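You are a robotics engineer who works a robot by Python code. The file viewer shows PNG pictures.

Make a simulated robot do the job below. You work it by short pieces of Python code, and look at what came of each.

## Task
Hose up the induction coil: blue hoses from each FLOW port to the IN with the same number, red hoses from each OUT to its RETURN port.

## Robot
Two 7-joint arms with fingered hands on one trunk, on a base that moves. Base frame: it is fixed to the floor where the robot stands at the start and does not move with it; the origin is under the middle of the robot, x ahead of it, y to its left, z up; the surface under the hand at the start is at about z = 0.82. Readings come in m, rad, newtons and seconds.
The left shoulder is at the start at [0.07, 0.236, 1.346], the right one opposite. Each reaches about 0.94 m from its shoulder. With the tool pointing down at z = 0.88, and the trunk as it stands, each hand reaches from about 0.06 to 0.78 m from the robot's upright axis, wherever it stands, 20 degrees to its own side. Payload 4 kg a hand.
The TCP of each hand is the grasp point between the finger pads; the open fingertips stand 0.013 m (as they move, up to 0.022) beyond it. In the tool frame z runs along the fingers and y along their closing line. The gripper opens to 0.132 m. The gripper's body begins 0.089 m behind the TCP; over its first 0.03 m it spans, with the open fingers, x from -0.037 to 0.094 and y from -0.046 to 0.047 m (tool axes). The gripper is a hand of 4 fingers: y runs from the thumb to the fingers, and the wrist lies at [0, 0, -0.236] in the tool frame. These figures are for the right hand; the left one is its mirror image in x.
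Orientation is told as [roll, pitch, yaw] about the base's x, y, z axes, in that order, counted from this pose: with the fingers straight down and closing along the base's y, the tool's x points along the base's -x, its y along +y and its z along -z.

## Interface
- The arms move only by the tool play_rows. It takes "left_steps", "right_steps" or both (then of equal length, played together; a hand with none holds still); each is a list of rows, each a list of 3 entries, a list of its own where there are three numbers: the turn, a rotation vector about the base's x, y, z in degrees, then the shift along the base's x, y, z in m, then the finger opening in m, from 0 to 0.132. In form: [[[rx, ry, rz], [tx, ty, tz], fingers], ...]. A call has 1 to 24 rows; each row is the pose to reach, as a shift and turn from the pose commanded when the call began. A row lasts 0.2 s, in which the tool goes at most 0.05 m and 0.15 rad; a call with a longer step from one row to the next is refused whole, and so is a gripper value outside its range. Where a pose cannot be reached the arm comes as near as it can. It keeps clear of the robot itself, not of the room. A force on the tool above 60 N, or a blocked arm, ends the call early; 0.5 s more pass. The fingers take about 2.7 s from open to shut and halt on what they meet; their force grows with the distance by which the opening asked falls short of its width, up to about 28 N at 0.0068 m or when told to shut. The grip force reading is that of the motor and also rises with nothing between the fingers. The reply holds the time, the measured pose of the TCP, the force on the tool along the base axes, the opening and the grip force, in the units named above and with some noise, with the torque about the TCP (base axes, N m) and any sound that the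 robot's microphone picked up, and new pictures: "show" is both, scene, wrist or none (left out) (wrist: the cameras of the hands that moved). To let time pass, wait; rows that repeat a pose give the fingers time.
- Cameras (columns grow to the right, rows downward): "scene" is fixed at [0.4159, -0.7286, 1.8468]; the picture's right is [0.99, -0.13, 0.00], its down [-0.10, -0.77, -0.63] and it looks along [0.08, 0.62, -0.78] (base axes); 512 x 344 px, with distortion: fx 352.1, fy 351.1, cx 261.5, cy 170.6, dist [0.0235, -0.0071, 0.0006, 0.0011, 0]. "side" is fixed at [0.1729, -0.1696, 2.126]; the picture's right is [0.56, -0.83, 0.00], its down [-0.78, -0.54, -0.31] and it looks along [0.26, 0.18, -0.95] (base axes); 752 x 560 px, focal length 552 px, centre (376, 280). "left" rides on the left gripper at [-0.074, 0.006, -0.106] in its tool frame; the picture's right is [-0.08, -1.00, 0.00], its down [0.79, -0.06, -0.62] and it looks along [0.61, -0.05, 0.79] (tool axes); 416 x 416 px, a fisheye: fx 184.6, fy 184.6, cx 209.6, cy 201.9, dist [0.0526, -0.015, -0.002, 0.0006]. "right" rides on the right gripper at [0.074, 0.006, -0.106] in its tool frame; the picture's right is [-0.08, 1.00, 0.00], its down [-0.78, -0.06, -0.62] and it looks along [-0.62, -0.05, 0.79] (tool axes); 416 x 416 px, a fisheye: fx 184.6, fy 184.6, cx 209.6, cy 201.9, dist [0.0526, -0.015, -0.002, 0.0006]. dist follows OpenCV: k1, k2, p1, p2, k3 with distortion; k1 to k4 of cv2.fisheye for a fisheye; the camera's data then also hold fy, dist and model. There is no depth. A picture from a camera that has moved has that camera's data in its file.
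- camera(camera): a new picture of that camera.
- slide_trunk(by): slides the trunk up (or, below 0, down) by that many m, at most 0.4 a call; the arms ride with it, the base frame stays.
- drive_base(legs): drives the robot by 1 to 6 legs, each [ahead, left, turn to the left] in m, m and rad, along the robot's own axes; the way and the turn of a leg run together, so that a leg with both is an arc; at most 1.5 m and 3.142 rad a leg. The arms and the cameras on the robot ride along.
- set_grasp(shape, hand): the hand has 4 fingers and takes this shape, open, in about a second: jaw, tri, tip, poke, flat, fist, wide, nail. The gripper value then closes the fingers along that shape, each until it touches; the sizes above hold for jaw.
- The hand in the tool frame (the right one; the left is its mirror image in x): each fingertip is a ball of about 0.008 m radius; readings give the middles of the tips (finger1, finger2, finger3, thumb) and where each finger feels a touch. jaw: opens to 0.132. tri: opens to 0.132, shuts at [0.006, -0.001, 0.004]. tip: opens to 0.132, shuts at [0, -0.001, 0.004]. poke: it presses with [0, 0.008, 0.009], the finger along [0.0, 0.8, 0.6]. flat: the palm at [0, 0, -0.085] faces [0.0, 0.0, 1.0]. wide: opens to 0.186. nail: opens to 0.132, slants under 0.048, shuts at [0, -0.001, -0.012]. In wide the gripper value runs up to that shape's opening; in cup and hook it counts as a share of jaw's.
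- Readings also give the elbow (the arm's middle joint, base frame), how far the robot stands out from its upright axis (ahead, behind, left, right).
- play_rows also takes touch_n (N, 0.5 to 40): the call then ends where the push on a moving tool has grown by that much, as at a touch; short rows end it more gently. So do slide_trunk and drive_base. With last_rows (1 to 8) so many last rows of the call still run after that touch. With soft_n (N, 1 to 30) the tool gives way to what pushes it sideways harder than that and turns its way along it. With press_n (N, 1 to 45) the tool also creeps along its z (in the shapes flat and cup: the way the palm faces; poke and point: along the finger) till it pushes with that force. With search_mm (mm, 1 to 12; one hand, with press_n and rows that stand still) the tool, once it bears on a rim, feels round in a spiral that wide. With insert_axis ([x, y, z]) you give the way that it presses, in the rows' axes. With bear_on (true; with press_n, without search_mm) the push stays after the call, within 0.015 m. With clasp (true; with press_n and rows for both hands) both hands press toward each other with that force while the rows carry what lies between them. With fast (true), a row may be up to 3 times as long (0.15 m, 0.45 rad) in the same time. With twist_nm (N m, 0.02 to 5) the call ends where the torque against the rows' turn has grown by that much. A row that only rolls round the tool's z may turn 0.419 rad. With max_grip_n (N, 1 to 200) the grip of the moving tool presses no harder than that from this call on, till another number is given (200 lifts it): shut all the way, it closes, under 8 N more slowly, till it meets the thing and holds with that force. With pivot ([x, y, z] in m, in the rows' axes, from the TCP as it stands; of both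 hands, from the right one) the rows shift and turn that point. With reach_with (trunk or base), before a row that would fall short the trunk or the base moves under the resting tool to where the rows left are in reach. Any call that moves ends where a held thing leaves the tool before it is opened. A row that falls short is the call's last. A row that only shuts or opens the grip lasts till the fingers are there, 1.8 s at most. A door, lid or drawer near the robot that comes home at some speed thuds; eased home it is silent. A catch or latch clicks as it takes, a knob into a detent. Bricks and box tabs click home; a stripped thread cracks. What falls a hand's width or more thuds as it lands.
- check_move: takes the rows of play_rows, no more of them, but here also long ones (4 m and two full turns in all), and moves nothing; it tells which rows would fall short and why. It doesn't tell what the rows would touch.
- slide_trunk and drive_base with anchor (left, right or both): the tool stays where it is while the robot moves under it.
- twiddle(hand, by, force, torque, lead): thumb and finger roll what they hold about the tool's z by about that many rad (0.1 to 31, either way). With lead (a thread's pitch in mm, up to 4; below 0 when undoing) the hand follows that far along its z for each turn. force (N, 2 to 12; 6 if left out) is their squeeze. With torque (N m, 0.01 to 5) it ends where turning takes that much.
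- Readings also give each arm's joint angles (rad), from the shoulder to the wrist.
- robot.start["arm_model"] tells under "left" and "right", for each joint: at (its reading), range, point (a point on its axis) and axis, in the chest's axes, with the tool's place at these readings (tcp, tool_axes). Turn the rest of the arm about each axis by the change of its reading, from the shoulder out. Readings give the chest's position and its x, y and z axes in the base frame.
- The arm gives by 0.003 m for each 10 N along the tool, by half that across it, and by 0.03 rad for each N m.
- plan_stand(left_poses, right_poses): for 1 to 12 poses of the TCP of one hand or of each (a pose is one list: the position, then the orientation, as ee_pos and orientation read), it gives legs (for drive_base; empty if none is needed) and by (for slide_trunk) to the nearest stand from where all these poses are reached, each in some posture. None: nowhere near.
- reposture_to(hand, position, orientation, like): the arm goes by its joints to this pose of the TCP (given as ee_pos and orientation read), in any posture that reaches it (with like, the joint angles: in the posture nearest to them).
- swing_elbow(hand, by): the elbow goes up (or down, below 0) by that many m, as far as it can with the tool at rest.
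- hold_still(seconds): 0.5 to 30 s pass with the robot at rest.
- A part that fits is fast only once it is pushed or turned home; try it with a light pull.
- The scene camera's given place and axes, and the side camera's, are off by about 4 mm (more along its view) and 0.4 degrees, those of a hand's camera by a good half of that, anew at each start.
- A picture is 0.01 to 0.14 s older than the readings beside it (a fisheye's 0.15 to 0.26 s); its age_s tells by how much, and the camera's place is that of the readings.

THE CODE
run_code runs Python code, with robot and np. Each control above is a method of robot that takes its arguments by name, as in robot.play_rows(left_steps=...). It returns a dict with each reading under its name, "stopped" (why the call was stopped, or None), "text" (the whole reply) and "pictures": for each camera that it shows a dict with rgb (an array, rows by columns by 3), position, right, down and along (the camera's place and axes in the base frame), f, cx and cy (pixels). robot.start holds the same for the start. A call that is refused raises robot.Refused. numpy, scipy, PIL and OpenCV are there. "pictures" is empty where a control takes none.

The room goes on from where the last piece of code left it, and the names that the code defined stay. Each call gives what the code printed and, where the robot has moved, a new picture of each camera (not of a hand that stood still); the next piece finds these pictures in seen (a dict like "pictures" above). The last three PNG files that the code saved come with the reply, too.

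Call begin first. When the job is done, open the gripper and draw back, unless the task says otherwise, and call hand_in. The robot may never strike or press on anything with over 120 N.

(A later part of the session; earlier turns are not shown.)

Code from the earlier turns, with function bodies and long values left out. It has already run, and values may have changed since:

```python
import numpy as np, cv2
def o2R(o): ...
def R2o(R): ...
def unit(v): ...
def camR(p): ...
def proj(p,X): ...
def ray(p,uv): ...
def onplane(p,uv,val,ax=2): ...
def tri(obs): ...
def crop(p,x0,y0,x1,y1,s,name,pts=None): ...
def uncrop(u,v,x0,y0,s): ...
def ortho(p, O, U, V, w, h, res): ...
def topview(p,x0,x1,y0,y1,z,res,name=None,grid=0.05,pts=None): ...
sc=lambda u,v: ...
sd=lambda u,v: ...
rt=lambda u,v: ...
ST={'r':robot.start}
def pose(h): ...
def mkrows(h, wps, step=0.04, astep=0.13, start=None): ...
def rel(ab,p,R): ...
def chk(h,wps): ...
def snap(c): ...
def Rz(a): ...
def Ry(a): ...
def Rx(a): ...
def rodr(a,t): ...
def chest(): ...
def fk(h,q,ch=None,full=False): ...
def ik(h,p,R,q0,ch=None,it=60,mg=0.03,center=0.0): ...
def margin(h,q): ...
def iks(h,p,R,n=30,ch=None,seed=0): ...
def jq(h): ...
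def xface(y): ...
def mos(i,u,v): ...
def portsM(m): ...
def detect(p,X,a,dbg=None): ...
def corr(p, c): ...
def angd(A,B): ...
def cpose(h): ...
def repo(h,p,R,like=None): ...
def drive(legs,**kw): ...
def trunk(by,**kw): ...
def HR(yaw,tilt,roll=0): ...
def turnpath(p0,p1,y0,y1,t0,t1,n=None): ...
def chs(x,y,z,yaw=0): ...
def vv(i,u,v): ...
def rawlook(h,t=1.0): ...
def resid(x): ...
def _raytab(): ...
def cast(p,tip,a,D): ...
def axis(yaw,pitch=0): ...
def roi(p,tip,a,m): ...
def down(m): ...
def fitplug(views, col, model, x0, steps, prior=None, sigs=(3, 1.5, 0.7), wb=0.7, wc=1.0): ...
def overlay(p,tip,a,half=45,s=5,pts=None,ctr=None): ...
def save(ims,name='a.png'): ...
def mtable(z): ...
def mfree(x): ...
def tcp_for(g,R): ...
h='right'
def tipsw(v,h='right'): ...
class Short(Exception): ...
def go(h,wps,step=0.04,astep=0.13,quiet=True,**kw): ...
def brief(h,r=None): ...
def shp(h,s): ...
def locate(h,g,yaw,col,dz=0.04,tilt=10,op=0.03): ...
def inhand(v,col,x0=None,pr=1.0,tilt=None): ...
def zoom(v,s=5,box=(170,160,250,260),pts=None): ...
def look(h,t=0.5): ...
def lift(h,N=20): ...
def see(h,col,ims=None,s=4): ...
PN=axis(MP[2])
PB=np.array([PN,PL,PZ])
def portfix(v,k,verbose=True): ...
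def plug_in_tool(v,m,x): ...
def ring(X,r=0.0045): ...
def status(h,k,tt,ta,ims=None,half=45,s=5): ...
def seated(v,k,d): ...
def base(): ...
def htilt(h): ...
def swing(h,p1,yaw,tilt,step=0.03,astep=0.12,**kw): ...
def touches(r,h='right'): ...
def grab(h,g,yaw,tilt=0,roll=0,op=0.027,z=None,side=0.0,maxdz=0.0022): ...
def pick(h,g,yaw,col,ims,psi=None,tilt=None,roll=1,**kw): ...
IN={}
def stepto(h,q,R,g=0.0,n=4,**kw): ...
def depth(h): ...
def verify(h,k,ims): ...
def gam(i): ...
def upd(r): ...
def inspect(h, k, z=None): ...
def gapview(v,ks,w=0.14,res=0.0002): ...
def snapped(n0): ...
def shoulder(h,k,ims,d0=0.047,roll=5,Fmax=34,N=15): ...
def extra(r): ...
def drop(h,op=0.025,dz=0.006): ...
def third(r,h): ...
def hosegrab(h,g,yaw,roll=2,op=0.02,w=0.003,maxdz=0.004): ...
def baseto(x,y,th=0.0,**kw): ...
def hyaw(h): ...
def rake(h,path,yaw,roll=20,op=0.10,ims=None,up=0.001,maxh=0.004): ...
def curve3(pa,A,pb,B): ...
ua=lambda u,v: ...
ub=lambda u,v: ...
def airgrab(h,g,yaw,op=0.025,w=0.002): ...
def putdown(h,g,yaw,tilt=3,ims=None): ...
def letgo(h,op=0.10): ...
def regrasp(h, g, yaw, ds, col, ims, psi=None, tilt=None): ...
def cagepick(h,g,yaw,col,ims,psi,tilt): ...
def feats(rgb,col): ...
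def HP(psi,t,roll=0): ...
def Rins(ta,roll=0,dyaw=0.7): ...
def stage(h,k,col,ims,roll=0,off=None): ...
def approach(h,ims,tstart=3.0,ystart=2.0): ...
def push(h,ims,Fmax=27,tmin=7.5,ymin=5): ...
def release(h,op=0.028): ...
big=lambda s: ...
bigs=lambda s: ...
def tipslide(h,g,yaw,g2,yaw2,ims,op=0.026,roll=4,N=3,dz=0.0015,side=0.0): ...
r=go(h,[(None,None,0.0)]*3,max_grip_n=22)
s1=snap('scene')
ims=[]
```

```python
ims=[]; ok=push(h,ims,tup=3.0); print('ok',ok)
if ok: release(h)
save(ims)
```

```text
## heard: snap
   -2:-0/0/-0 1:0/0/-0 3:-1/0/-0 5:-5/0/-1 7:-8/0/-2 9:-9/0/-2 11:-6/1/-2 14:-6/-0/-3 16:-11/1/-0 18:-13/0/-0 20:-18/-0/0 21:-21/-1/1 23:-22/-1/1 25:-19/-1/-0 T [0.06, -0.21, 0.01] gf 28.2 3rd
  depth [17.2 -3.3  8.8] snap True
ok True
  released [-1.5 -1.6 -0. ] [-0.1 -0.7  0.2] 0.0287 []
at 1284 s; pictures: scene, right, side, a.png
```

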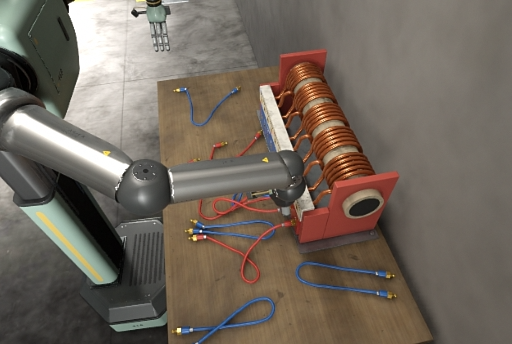

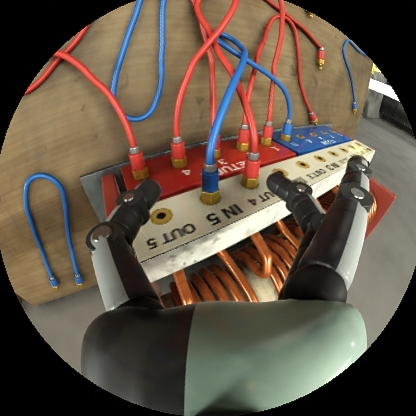

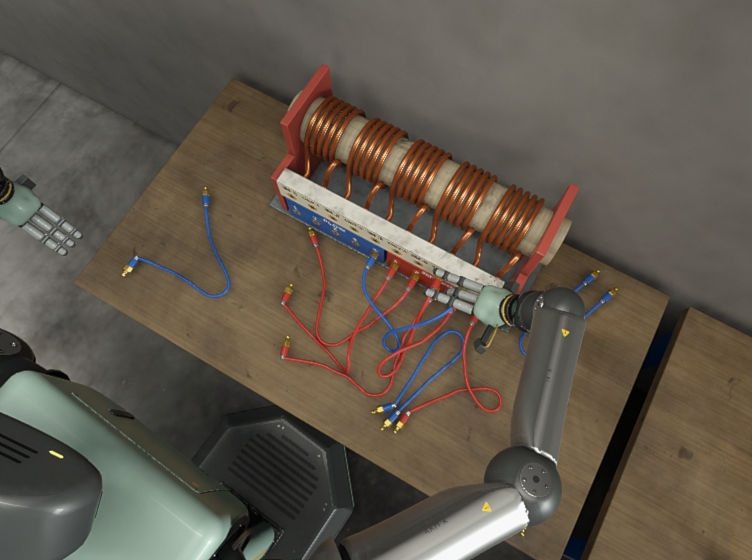

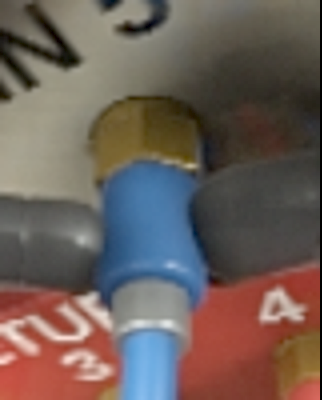

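```python
p,R=cpose(h); go(h,[(p-PN*0.06+[0,0,0.04],HR(10,0,10),None),(p-PN*0.12+[0,0,0.05],HR(10,0,0),0.03)],step=0.025)
swing(h,[0.36,-0.18,1.05],80,0); swing(h,[0.345,-0.21,0.94],160,0)
v=look(h); topview(v,0.18,0.50,-0.40,-0.05,0.824,0.0004,'t1.png')
```

```text
at 1292 s; pictures: scene, right, side, t1.png
```

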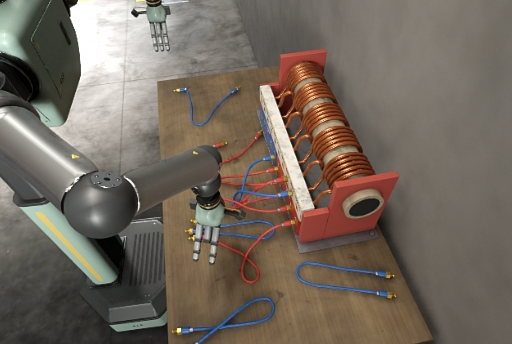

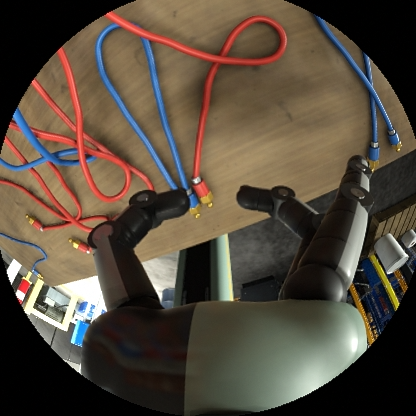

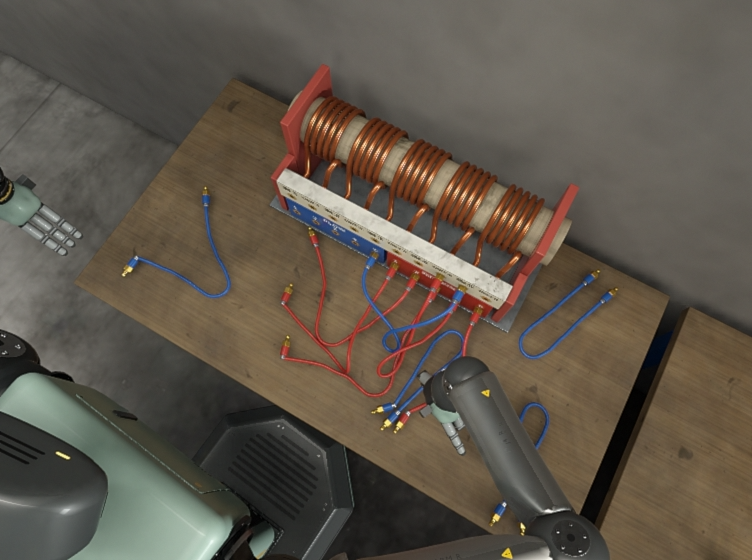

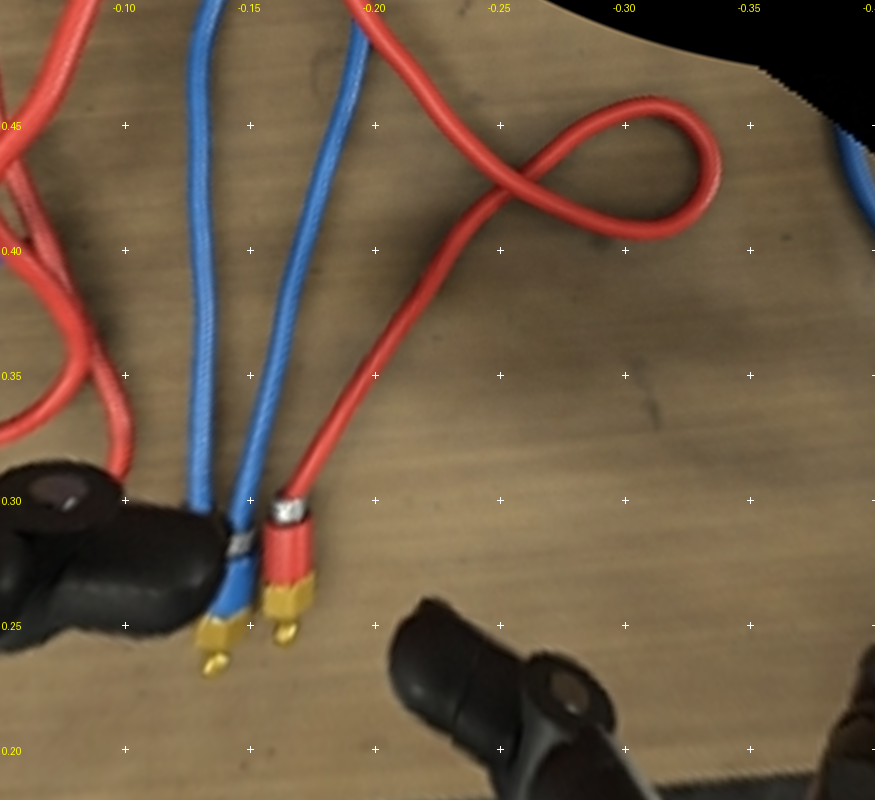

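```python
ims=list(hosegrab(h,[0.372,-0.212],150,roll=2,op=0.02,w=0.002))
p,R=cpose(h); go(h,[(p+[0,-0.005,0.025],R,None)],step=0.008); p,R=cpose(h)
R2=HR(175,0,2); go(h,[([0.37,-0.265,p[2]],R2,None)],step=0.008,astep=0.06); go(h,[([0.372,-0.27,0.845],R2,None)],step=0.008); go(h,[(None,None,None)]*3)
v=look(h); save(ims); topview(v,0.18,0.50,-0.40,-0.05,0.826,0.0004,'t1.png')
```

```text
>> stopped in row 9 (right hand): touch
  down dz -0.4
  hose w 0.0008 5.3 ['right_touch: [[0.0233, 0.0915, 0.0013], -, [-0.0236, 0.0925, 0.0033], -]']
  lifted 0.0008 4.7 []
at 1308 s; pictures: scene, right, side, a.png, t1.png
```

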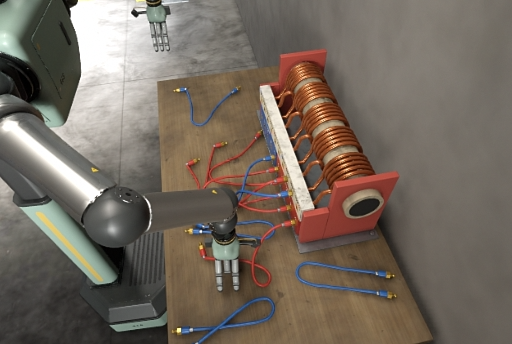

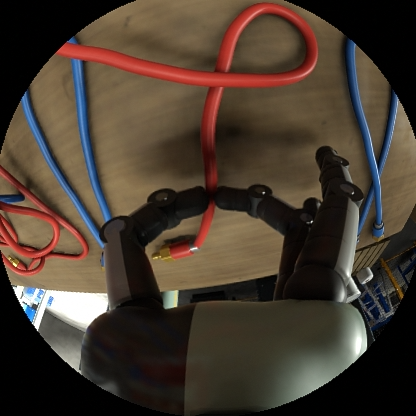

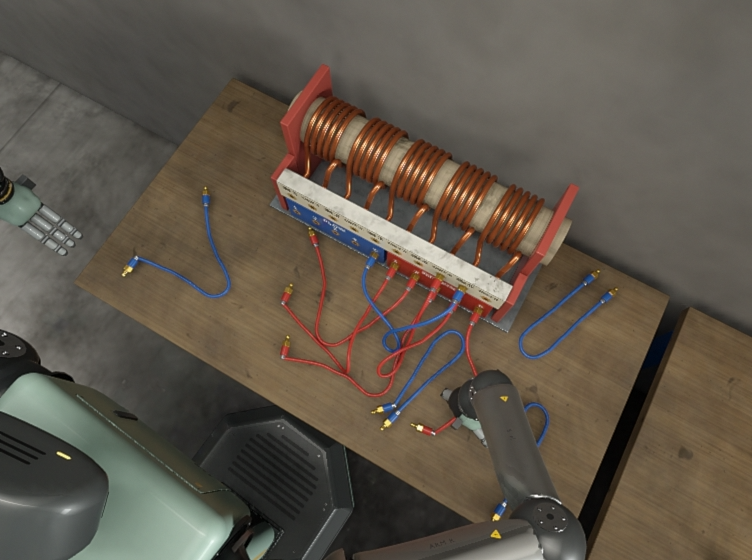

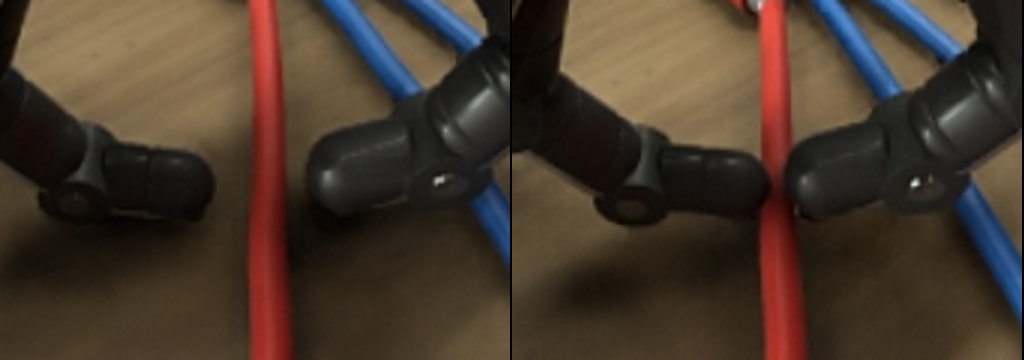

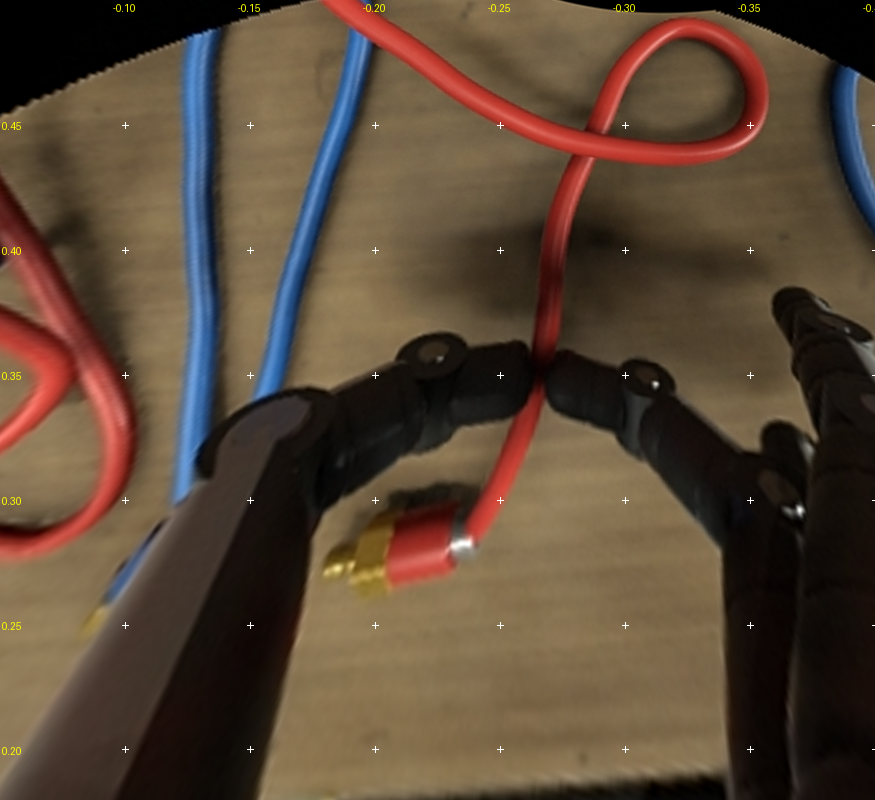

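```python
R2=HR(135,0,2); go(h,[([0.358,-0.305,0.848],R2,None)],step=0.006,astep=0.06); go(h,[(None,None,None)]*2); v1=look(h)
go(h,[(None,None,0.02)]*4); letgo(h,0.09)
v=look(h); save([np.rot90(v1['rgb'],2).copy()]); topview(v,0.18,0.50,-0.42,-0.07,0.826,0.0004,'t1.png')
```

```text
at 1319 s; pictures: scene, right, side, a.png, t1.png
```

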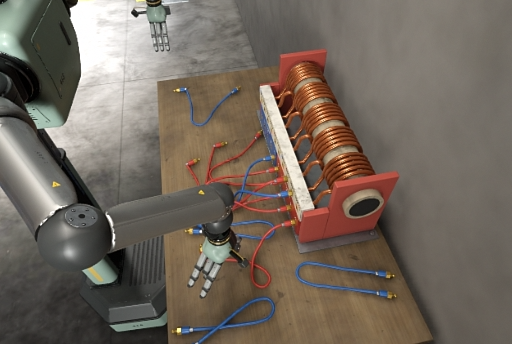

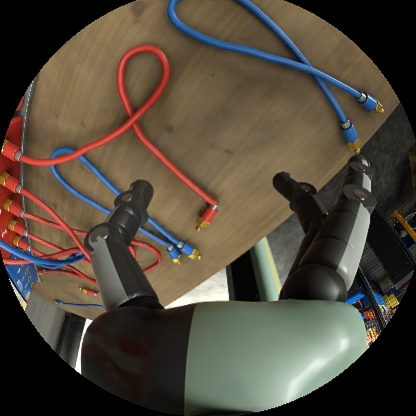

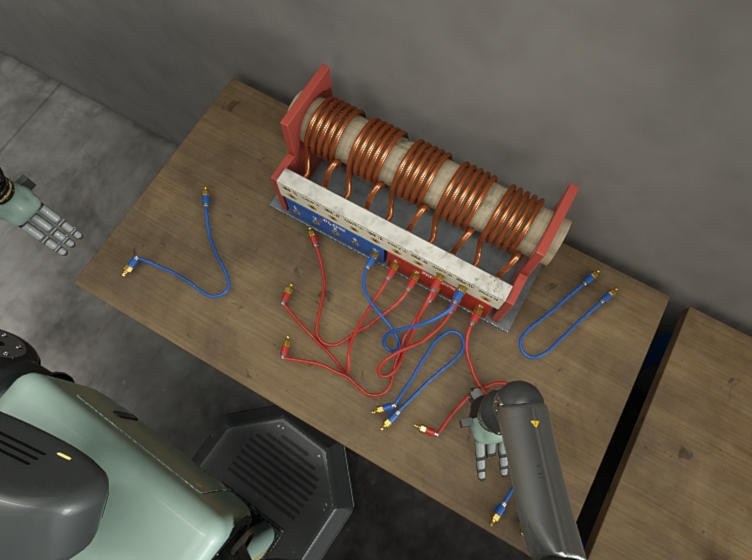

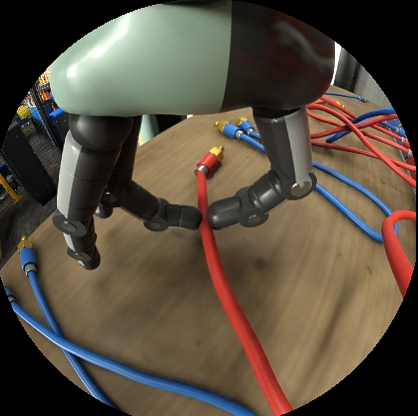

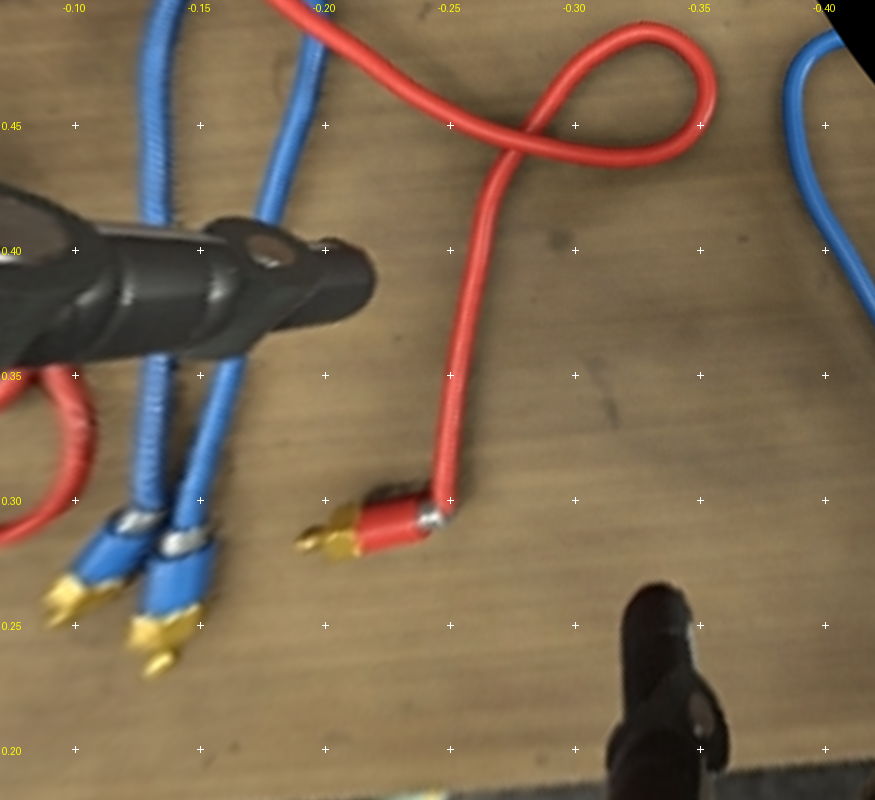

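```python
ims=[]; v,xa,m=pick(h,[0.291,-0.233],101,'r',ims,roll=1.5); save(ims); print(plug_in_tool(v,m,xa))
```

```text
located [ 0.2967 -0.2346] 103.2 cost 123
   >> stopped in row 10 (right hand): touch
  down at dz -0.2 ['right_touch: [-, -, -, [0.006, -0.017, -0.0042]]']
  shut w 0.0163 ['right_touch: [[0.024, 0.098, -0.0033], [0.0002, 0.0089, -0.0119], [-0.0226, 0.0878, 0.0047], [0.0003, -0.0117, -0.0093]]']
  held w 0.0121 gf 9.1
  in hand [-0.1 -1.1  0.3] [-3.7 -4. ] 182
(array([-0.0416, -0.0049, -0.0015]), array([-0.9685, -0.0639,  0.2408]))
at 1332 s; pictures: scene, right, side, a.png
```

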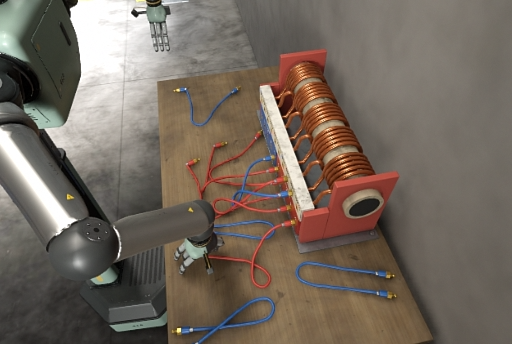

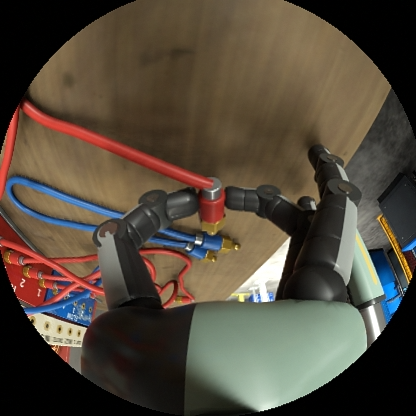

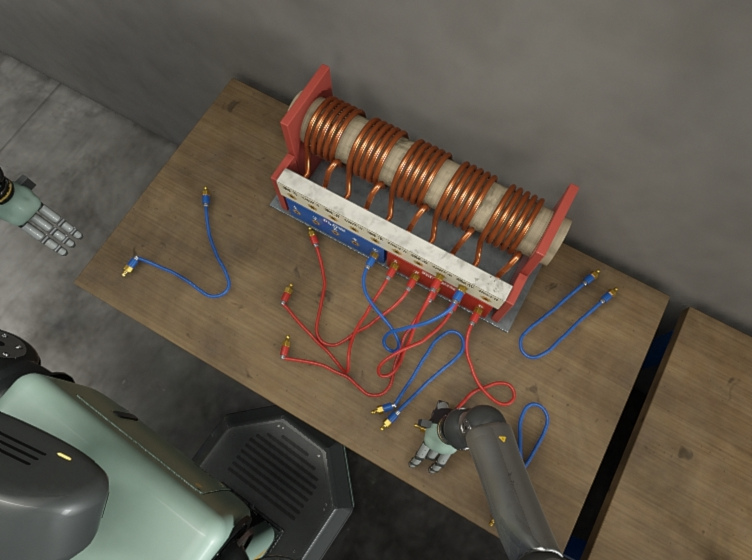

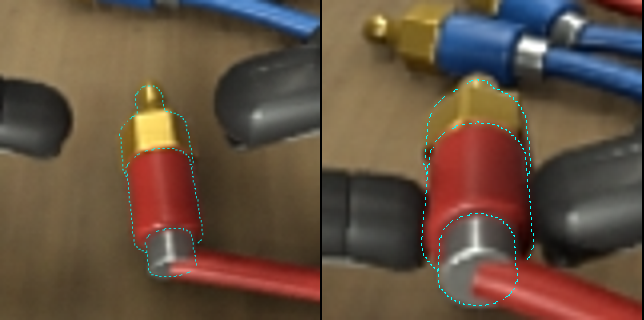

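```python
bigr=lambda s: cv2.resize(s['rgb'][160:300,160:320],None,fx=4,fy=4,interpolation=cv2.INTER_CUBIC)
swing(h,[0.31,-0.23,0.98],105,10,step=0.02); r=go(h,[(None,None,0.0)]*3,max_grip_n=22); print(r[h+'_grip_force'])
swing(h,[0.33,-0.21,1.06],80,10,step=0.02); s1=snap('scene'); swing(h,[0.38,-0.18,1.06],10,10,step=0.02); s2=snap('scene')
ims=[]; v,xa,m=see(h,'r',ims); save([bigr(s1),bigr(s2)])
```

```text
9.8
  in hand [-0.7 -0.9  0.9] [-2.8 -2.7] 251
at 1339 s; pictures: scene, right, side, a.png
```

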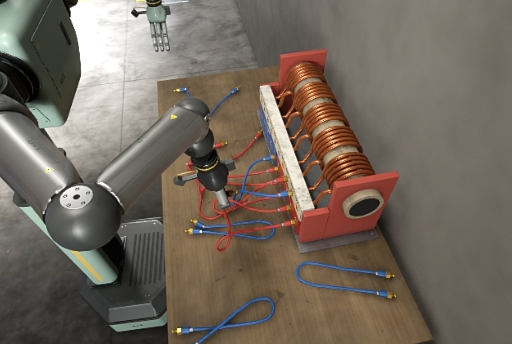

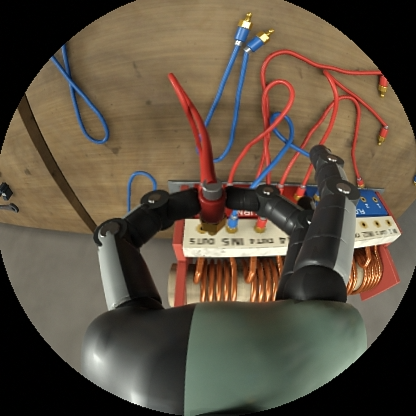

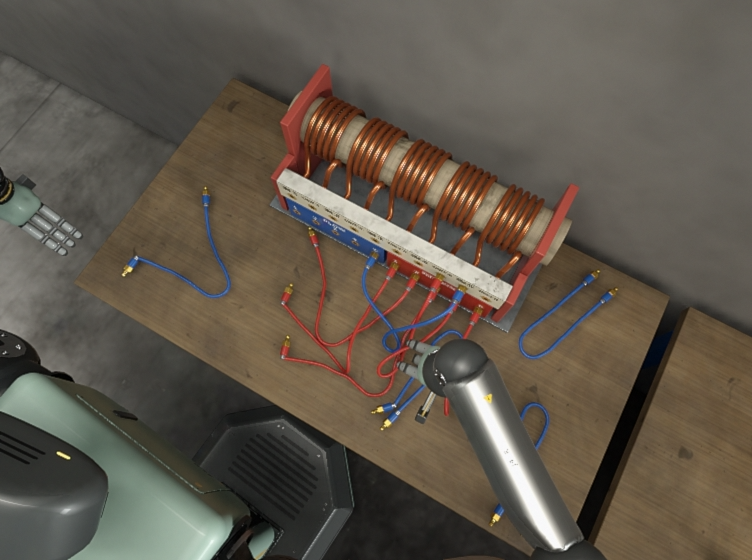

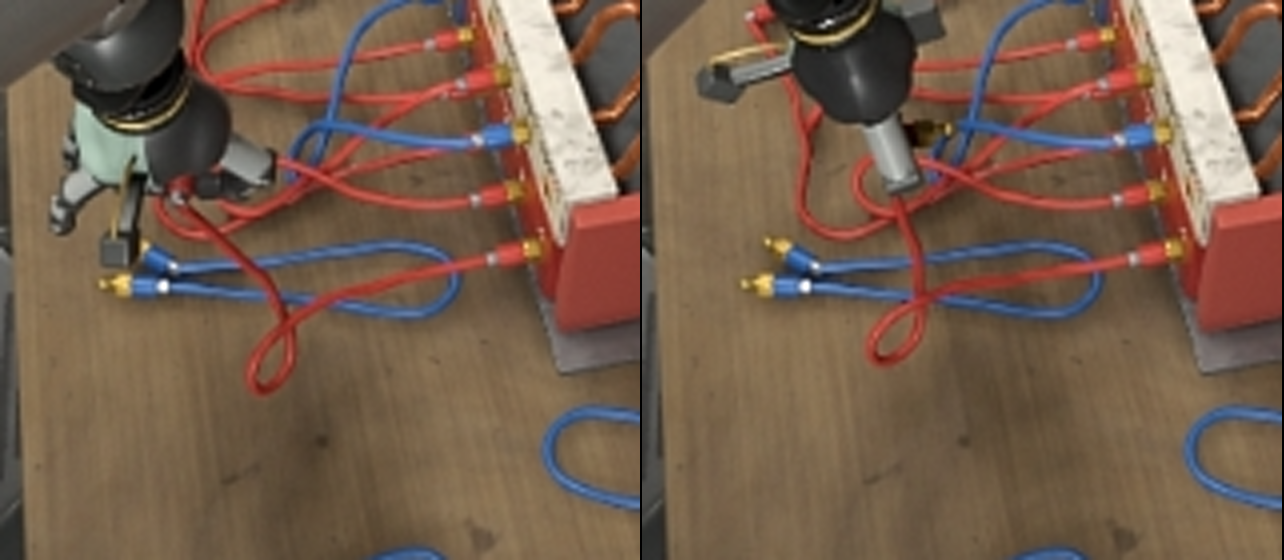

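```python
swing(h,[0.31,-0.22,1.04],150,10,step=0.02); ims=[bigr(snap('scene'))]
for x in (0.26,0.22,0.19):
    r=swing(h,[x,-0.24,1.0],160,10,step=0.008); r=go(h,[(None,None,None)]*3); F=np.array(r[h+'_mean force']); print(x,F.round(1)); ims.append(bigr(snap('scene')))
    if np.linalg.norm(F)>2.0: break
save([cv2.resize(i,None,fx=0.6,fy=0.6,interpolation=cv2.INTER_AREA) for i in ims])
```

```text
0.26 [ 0.2 -0.3 -0.7]
0.22 [ 0.3 -0.1 -0.6]
0.19 [ 0.2 -0.2 -0.4]
at 1353 s; pictures: scene, right, side, a.png
```

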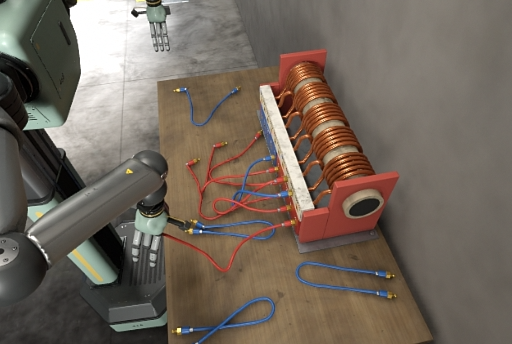

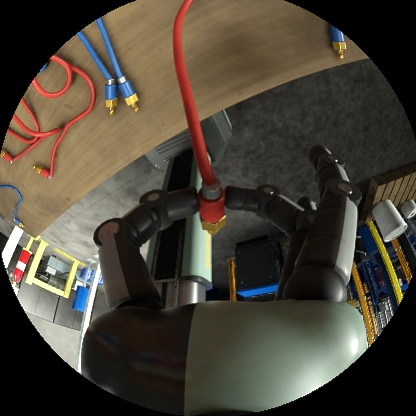

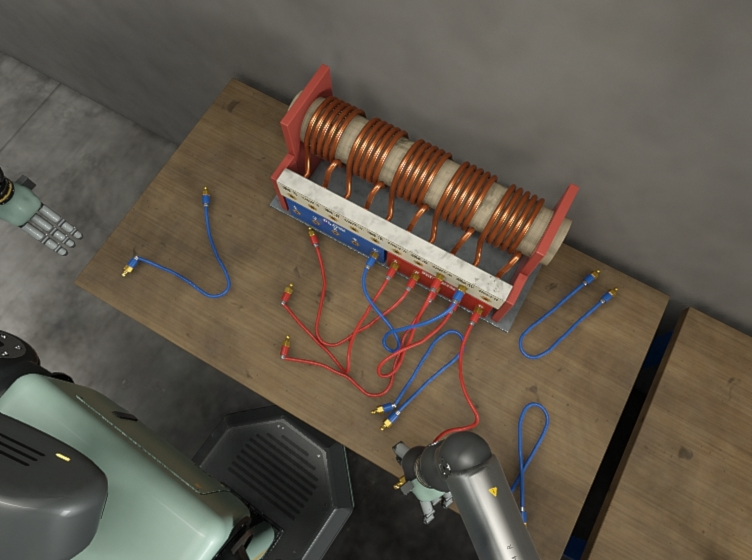

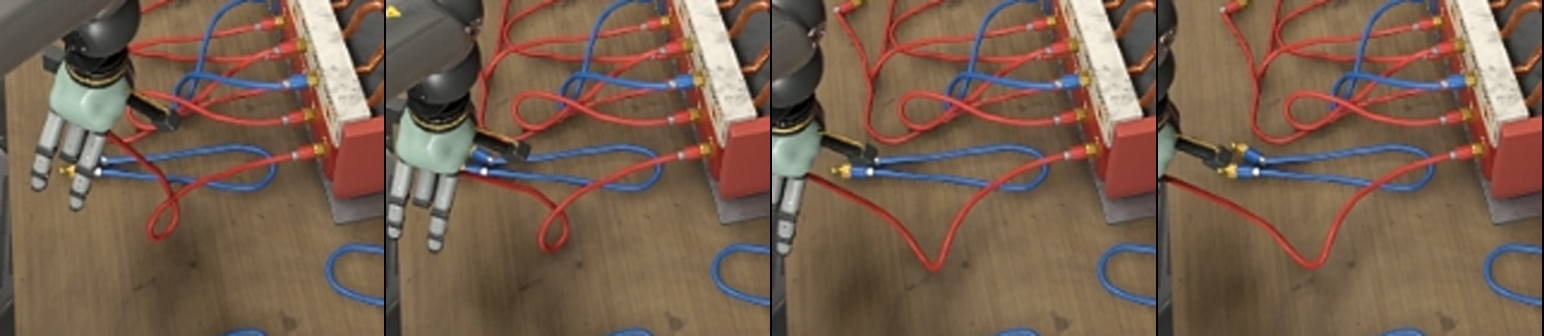

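```python
swing(h,[0.27,-0.22,1.04],110,10,step=0.02); swing(h,[0.36,-0.19,1.05],10,10,step=0.02); s1=snap('scene')
ims=[]; xa=stage(h,19,'r',ims,roll=28); approach(h,ims); print(touches(ST['r'],h)); save([bigr(s1)]+ims)
```

```text
in hand [-0.8 -1.1  0.6] [-3.  -3.6] 323
  hand yaw,tilt [ 3.7 13.6] -> [ 3.7 13.6]
  no ports seen
  tip-port (n,l,z) mm [-13.9   1.   -0.6] axis [1.    0.005 0.004] F [ 0.3 -0.1 -0.7] ee-cam [ 0.2  0.1 -0. ] cmd-cam [-1.2 -1.1  0.6]
  no ports seen
  tip-port (n,l,z) mm [-3.1 -0.3 -2.7] axis [1.    0.005 0.004] F [ 0.2 -0.2 -0.4] ee-cam [-1.1  0.2  0.3] cmd-cam [-3.  -0.8  2.8]
['right_touch: [-, [0.0009, 0.0086, -0.0122], -, [-0.0008, -0.0095, -0.0114]]']
at 1366 s; pictures: scene, right, side, a.png
```

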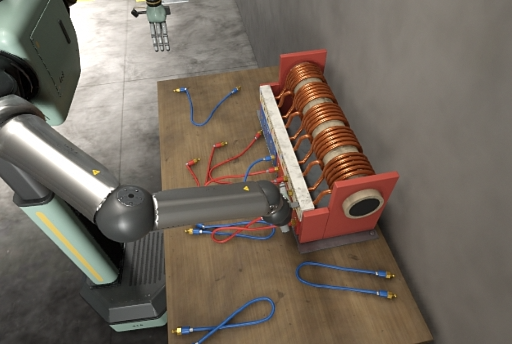

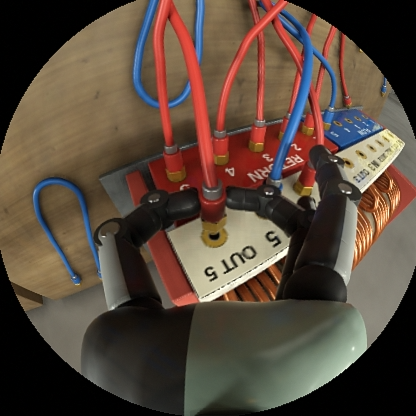

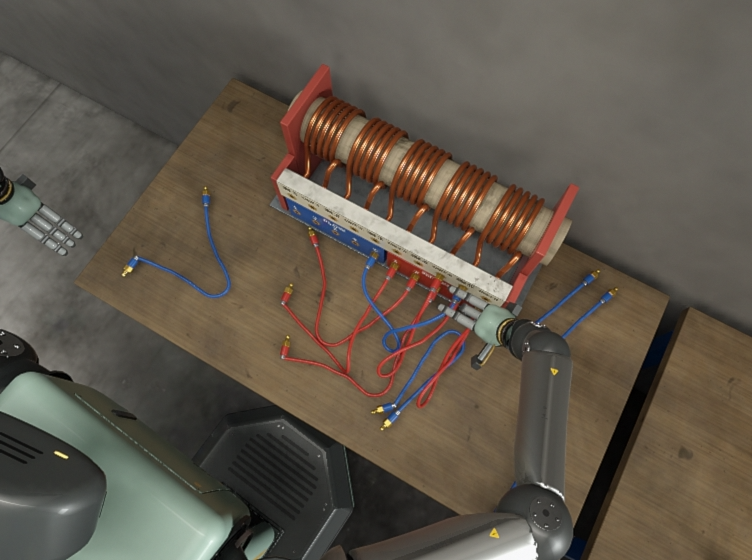

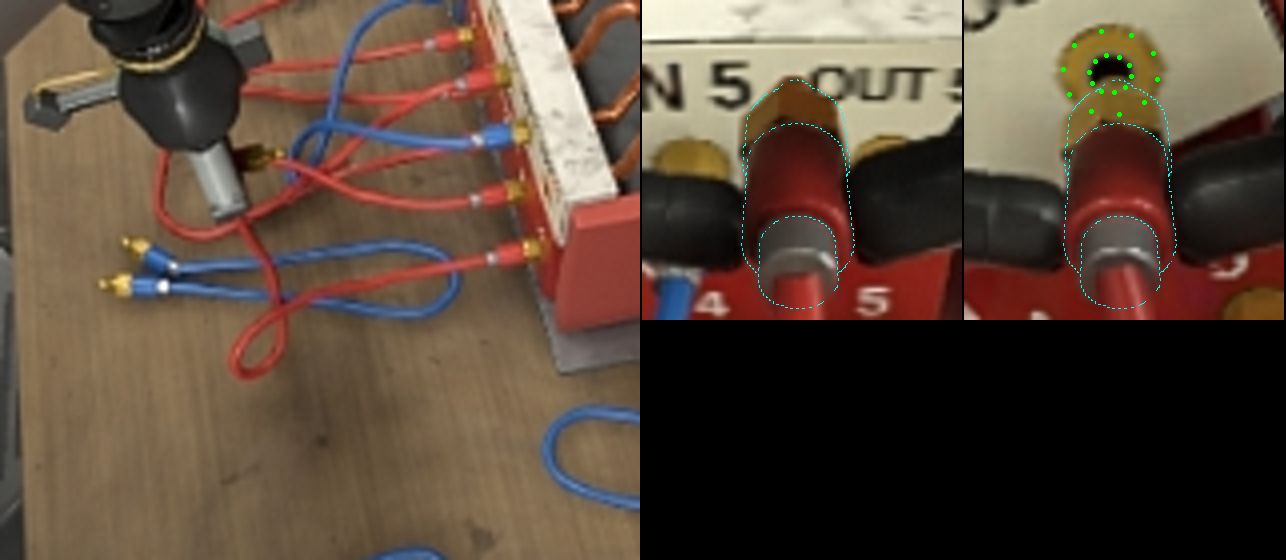

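```python
e,v=status(h,19,IN['tt'],IN['ta']); p,R=cpose(h); IN['P0']=0.5*IN['P0']+0.5*(p-PB.T@(e-[0,0,-0.0005]))
ims=[]; ok=push(h,ims,tup=3.0); print('ok',ok)
if ok: release(h)
save(ims)
```

```text
no ports seen
  tip-port (n,l,z) mm [-3.2 -0.3 -2.7] axis [1.    0.005 0.004] F [ 0.1  0.2 -0.6] ee-cam [-1.1  0.2  0.4] cmd-cam [-2.9 -0.8  2.8]
   ## heard: snap
   -2:0/0/-0 1:-0/0/-1 3:0/-0/-1 5:-0/-0/-1 7:-3/0/-1 9:-5/-0/-1 11:-7/0/-1 14:-5/-0/-1 16:-10/0/-1 18:-12/0/-0 20:-15/1/-1 21:-15/-0/-0 23:-19/1/0 25:-20/1/0 27:-18/-1/-0 T [0.01, -0.28, 0.11] gf 27.8 3rd
  no ports seen
  depth [16.4  0.6 -2.5] snap True
ok True
  released [-5.1 -1.  -0.9] [-0.6 -0.2 -0.1] 0.0285 []
at 1388 s; pictures: scene, right, side, a.png
```

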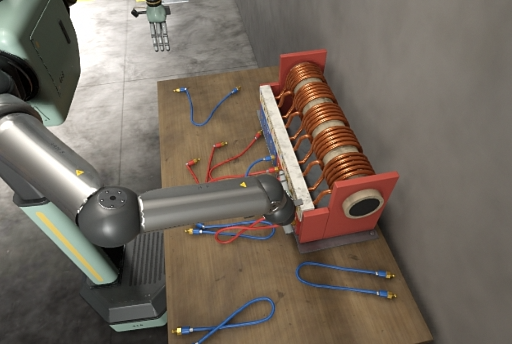

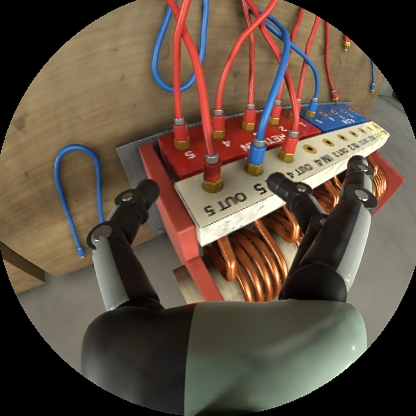

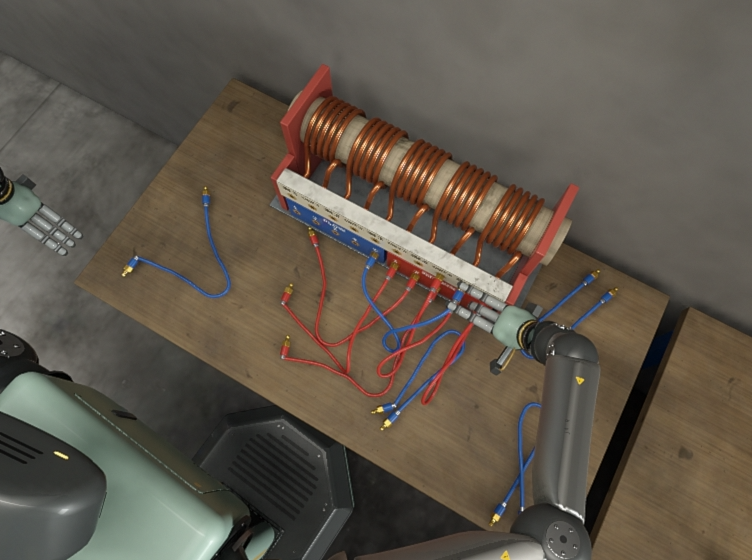

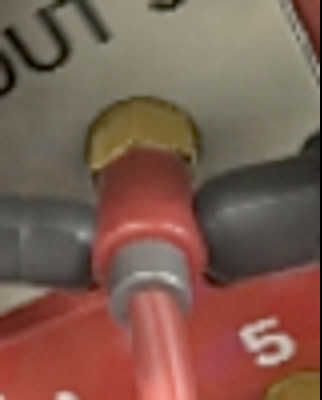

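```python
def away(h,op=0.03):
    p,R=cpose(h); go(h,[(p-PN*0.05+[0,0,0.04],HR(10,0,10 if IN.get('roll') else 0),None),(p-PN*0.12+[0,0,0.05],HR(10,0,0),op)],step=0.025)
away(h); swing(h,[0.33,-0.24,1.06],90,0); swing(h,[0.28,-0.27,1.0],180,0)
v=look(h); topview(v,0.15,0.62,-0.55,0.05,0.824,0.0007,'t1.png'); save([bigr(snap('scene'))])
```

```text
at 1397 s; pictures: scene, right, side, t1.png, a.png
```

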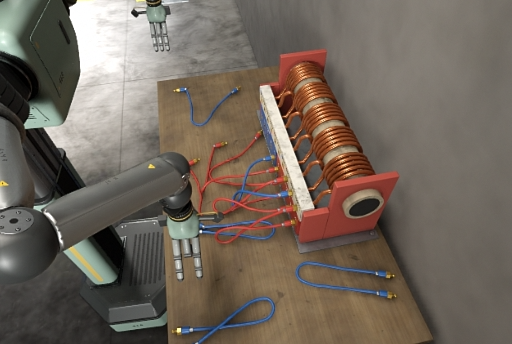

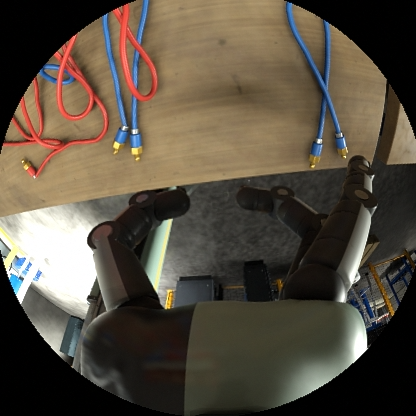

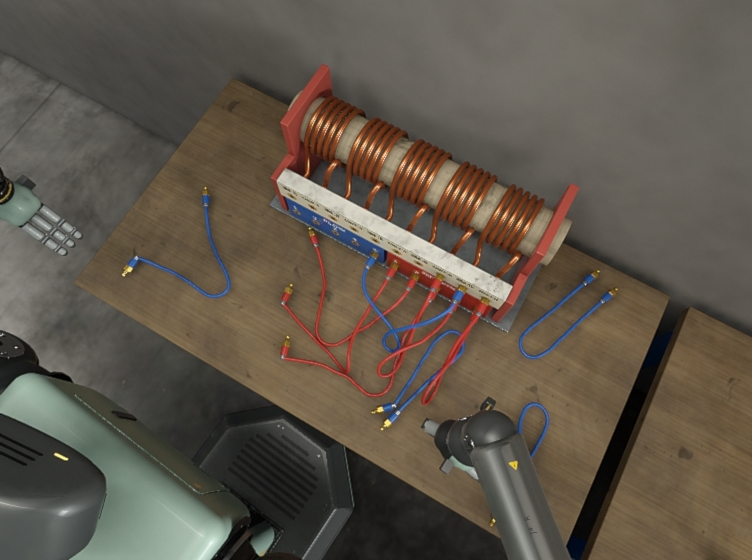

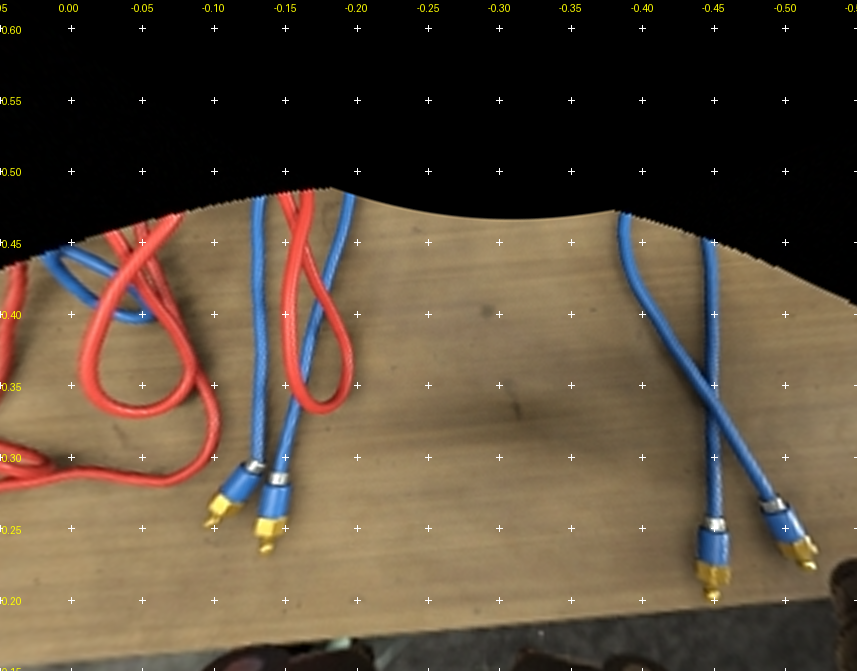

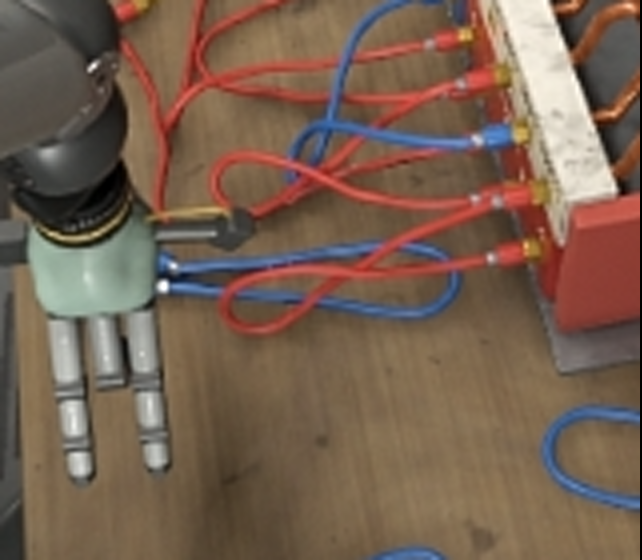

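```python
swing(h,[0.27,-0.15,0.93],180,0); g,yaw,o=locate(h,[0.274,-0.144],172,'b',tilt=0,dz=0.05,op=0.04)
nut=g+0.0245*axis(np.radians(yaw))[:2]; print(nut)
ims=[cv2.resize(o,(320,320))]; tipslide(h,nut,190,[0.232,-0.255],190,ims,side=0.002); v=look(h); save(ims); topview(v,0.15,0.45,-0.40,-0.05,0.826,0.0005,'t1.png')
```

```text
located [ 0.2757 -0.1451] 169.1 cost 92
[ 0.2516 -0.1405]
   >> stopped in row 11 (right hand): touch
  down at 3.5 ['right_touch: [-, -, -, [-0.0018, -0.0254, 0.0158]]']
  w 0.0195 2.7 ['right_touch: [-, [0.0024, 0.0114, 0.0085], -, [0.0031, -0.0127, 0.0064]]']
   >> stopped in row 10 (right hand): the held thing left the tool; the commanded pose is now the measured one
right t 1414.3 pos [0.2442, -0.1963, 0.8369] o [0.069, 0.0, -2.964] F [-0.1, 0.1, -0.1] w 0.0121 gf 3.1 q [ 1.26  0.83 -2.16  1.93 -0.89 -0.51 -2.31]
stopped in row 10 (right hand): the held thing left the tool; the commanded pose is now the measured one
at 1419 s; pictures: scene, right, side, a.png, t1.png
```

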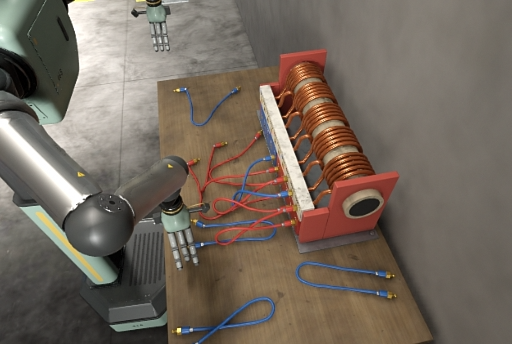

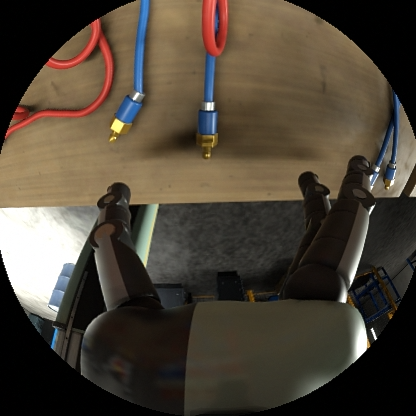

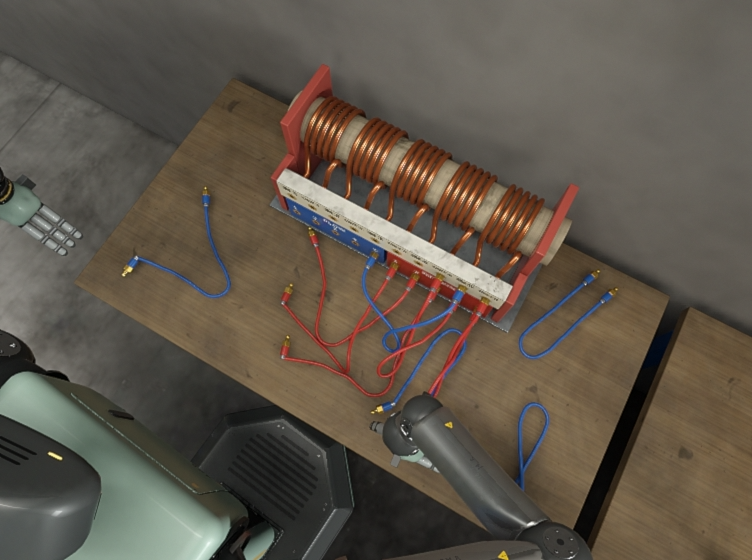

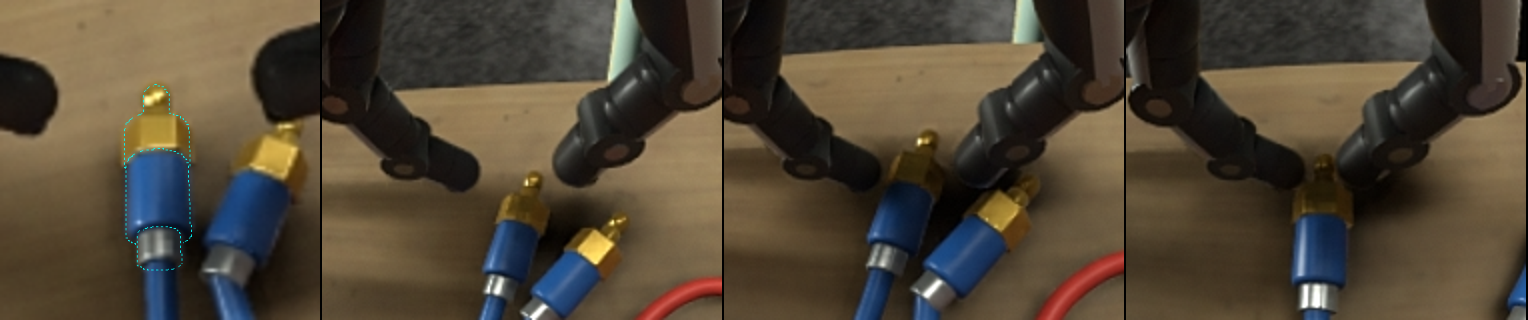

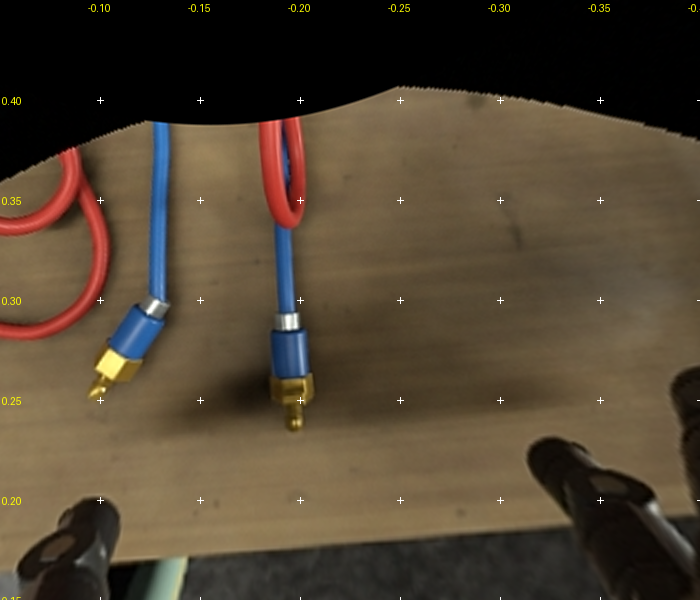

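```python
ims=[]; v,xa,m=pick(h,[0.28,-0.195],183,'b',ims,roll=1.5); print(plug_in_tool(v,m,xa))
swing(h,[0.23,-0.24,0.90],180,10,step=0.015); r=go(h,[(None,None,0.0)]*3,max_grip_n=22); print(r[h+'_grip_force']); s1=snap('scene')
swing(h,[0.19,-0.29,1.05],170,10,step=0.015); s2=snap('scene'); save(ims+[cv2.resize(bigr(s),None,fx=0.7,fy=0.7) for s in (s1,s2)])
```

```text
located [ 0.2774 -0.1938] 183.0 cost 98
   >> stopped in row 9 (right hand): touch
  down at dz 1.6 ['right_touch: [[0.0241, 0.1008, -0.0047], -, -, [0.0066, -0.0183, -0.0042]]']
  shut w 0.0159 ['right_touch: [[0.0235, 0.0974, -0.0019], [-0.0002, 0.0087, -0.0123], [-0.0215, 0.0891, 0.0049], [0.0008, -0.0118, -0.0098]]']
  held w 0.0153 gf 8.9
  in hand [-0.8 -1.7 -0.5] [-2.9  2. ] 174
(array([-0.0416, -0.0049, -0.0052]), array([-0.989 , -0.0511,  0.1385]))
9.7
at 1437 s; pictures: scene, right, side, a.png
```

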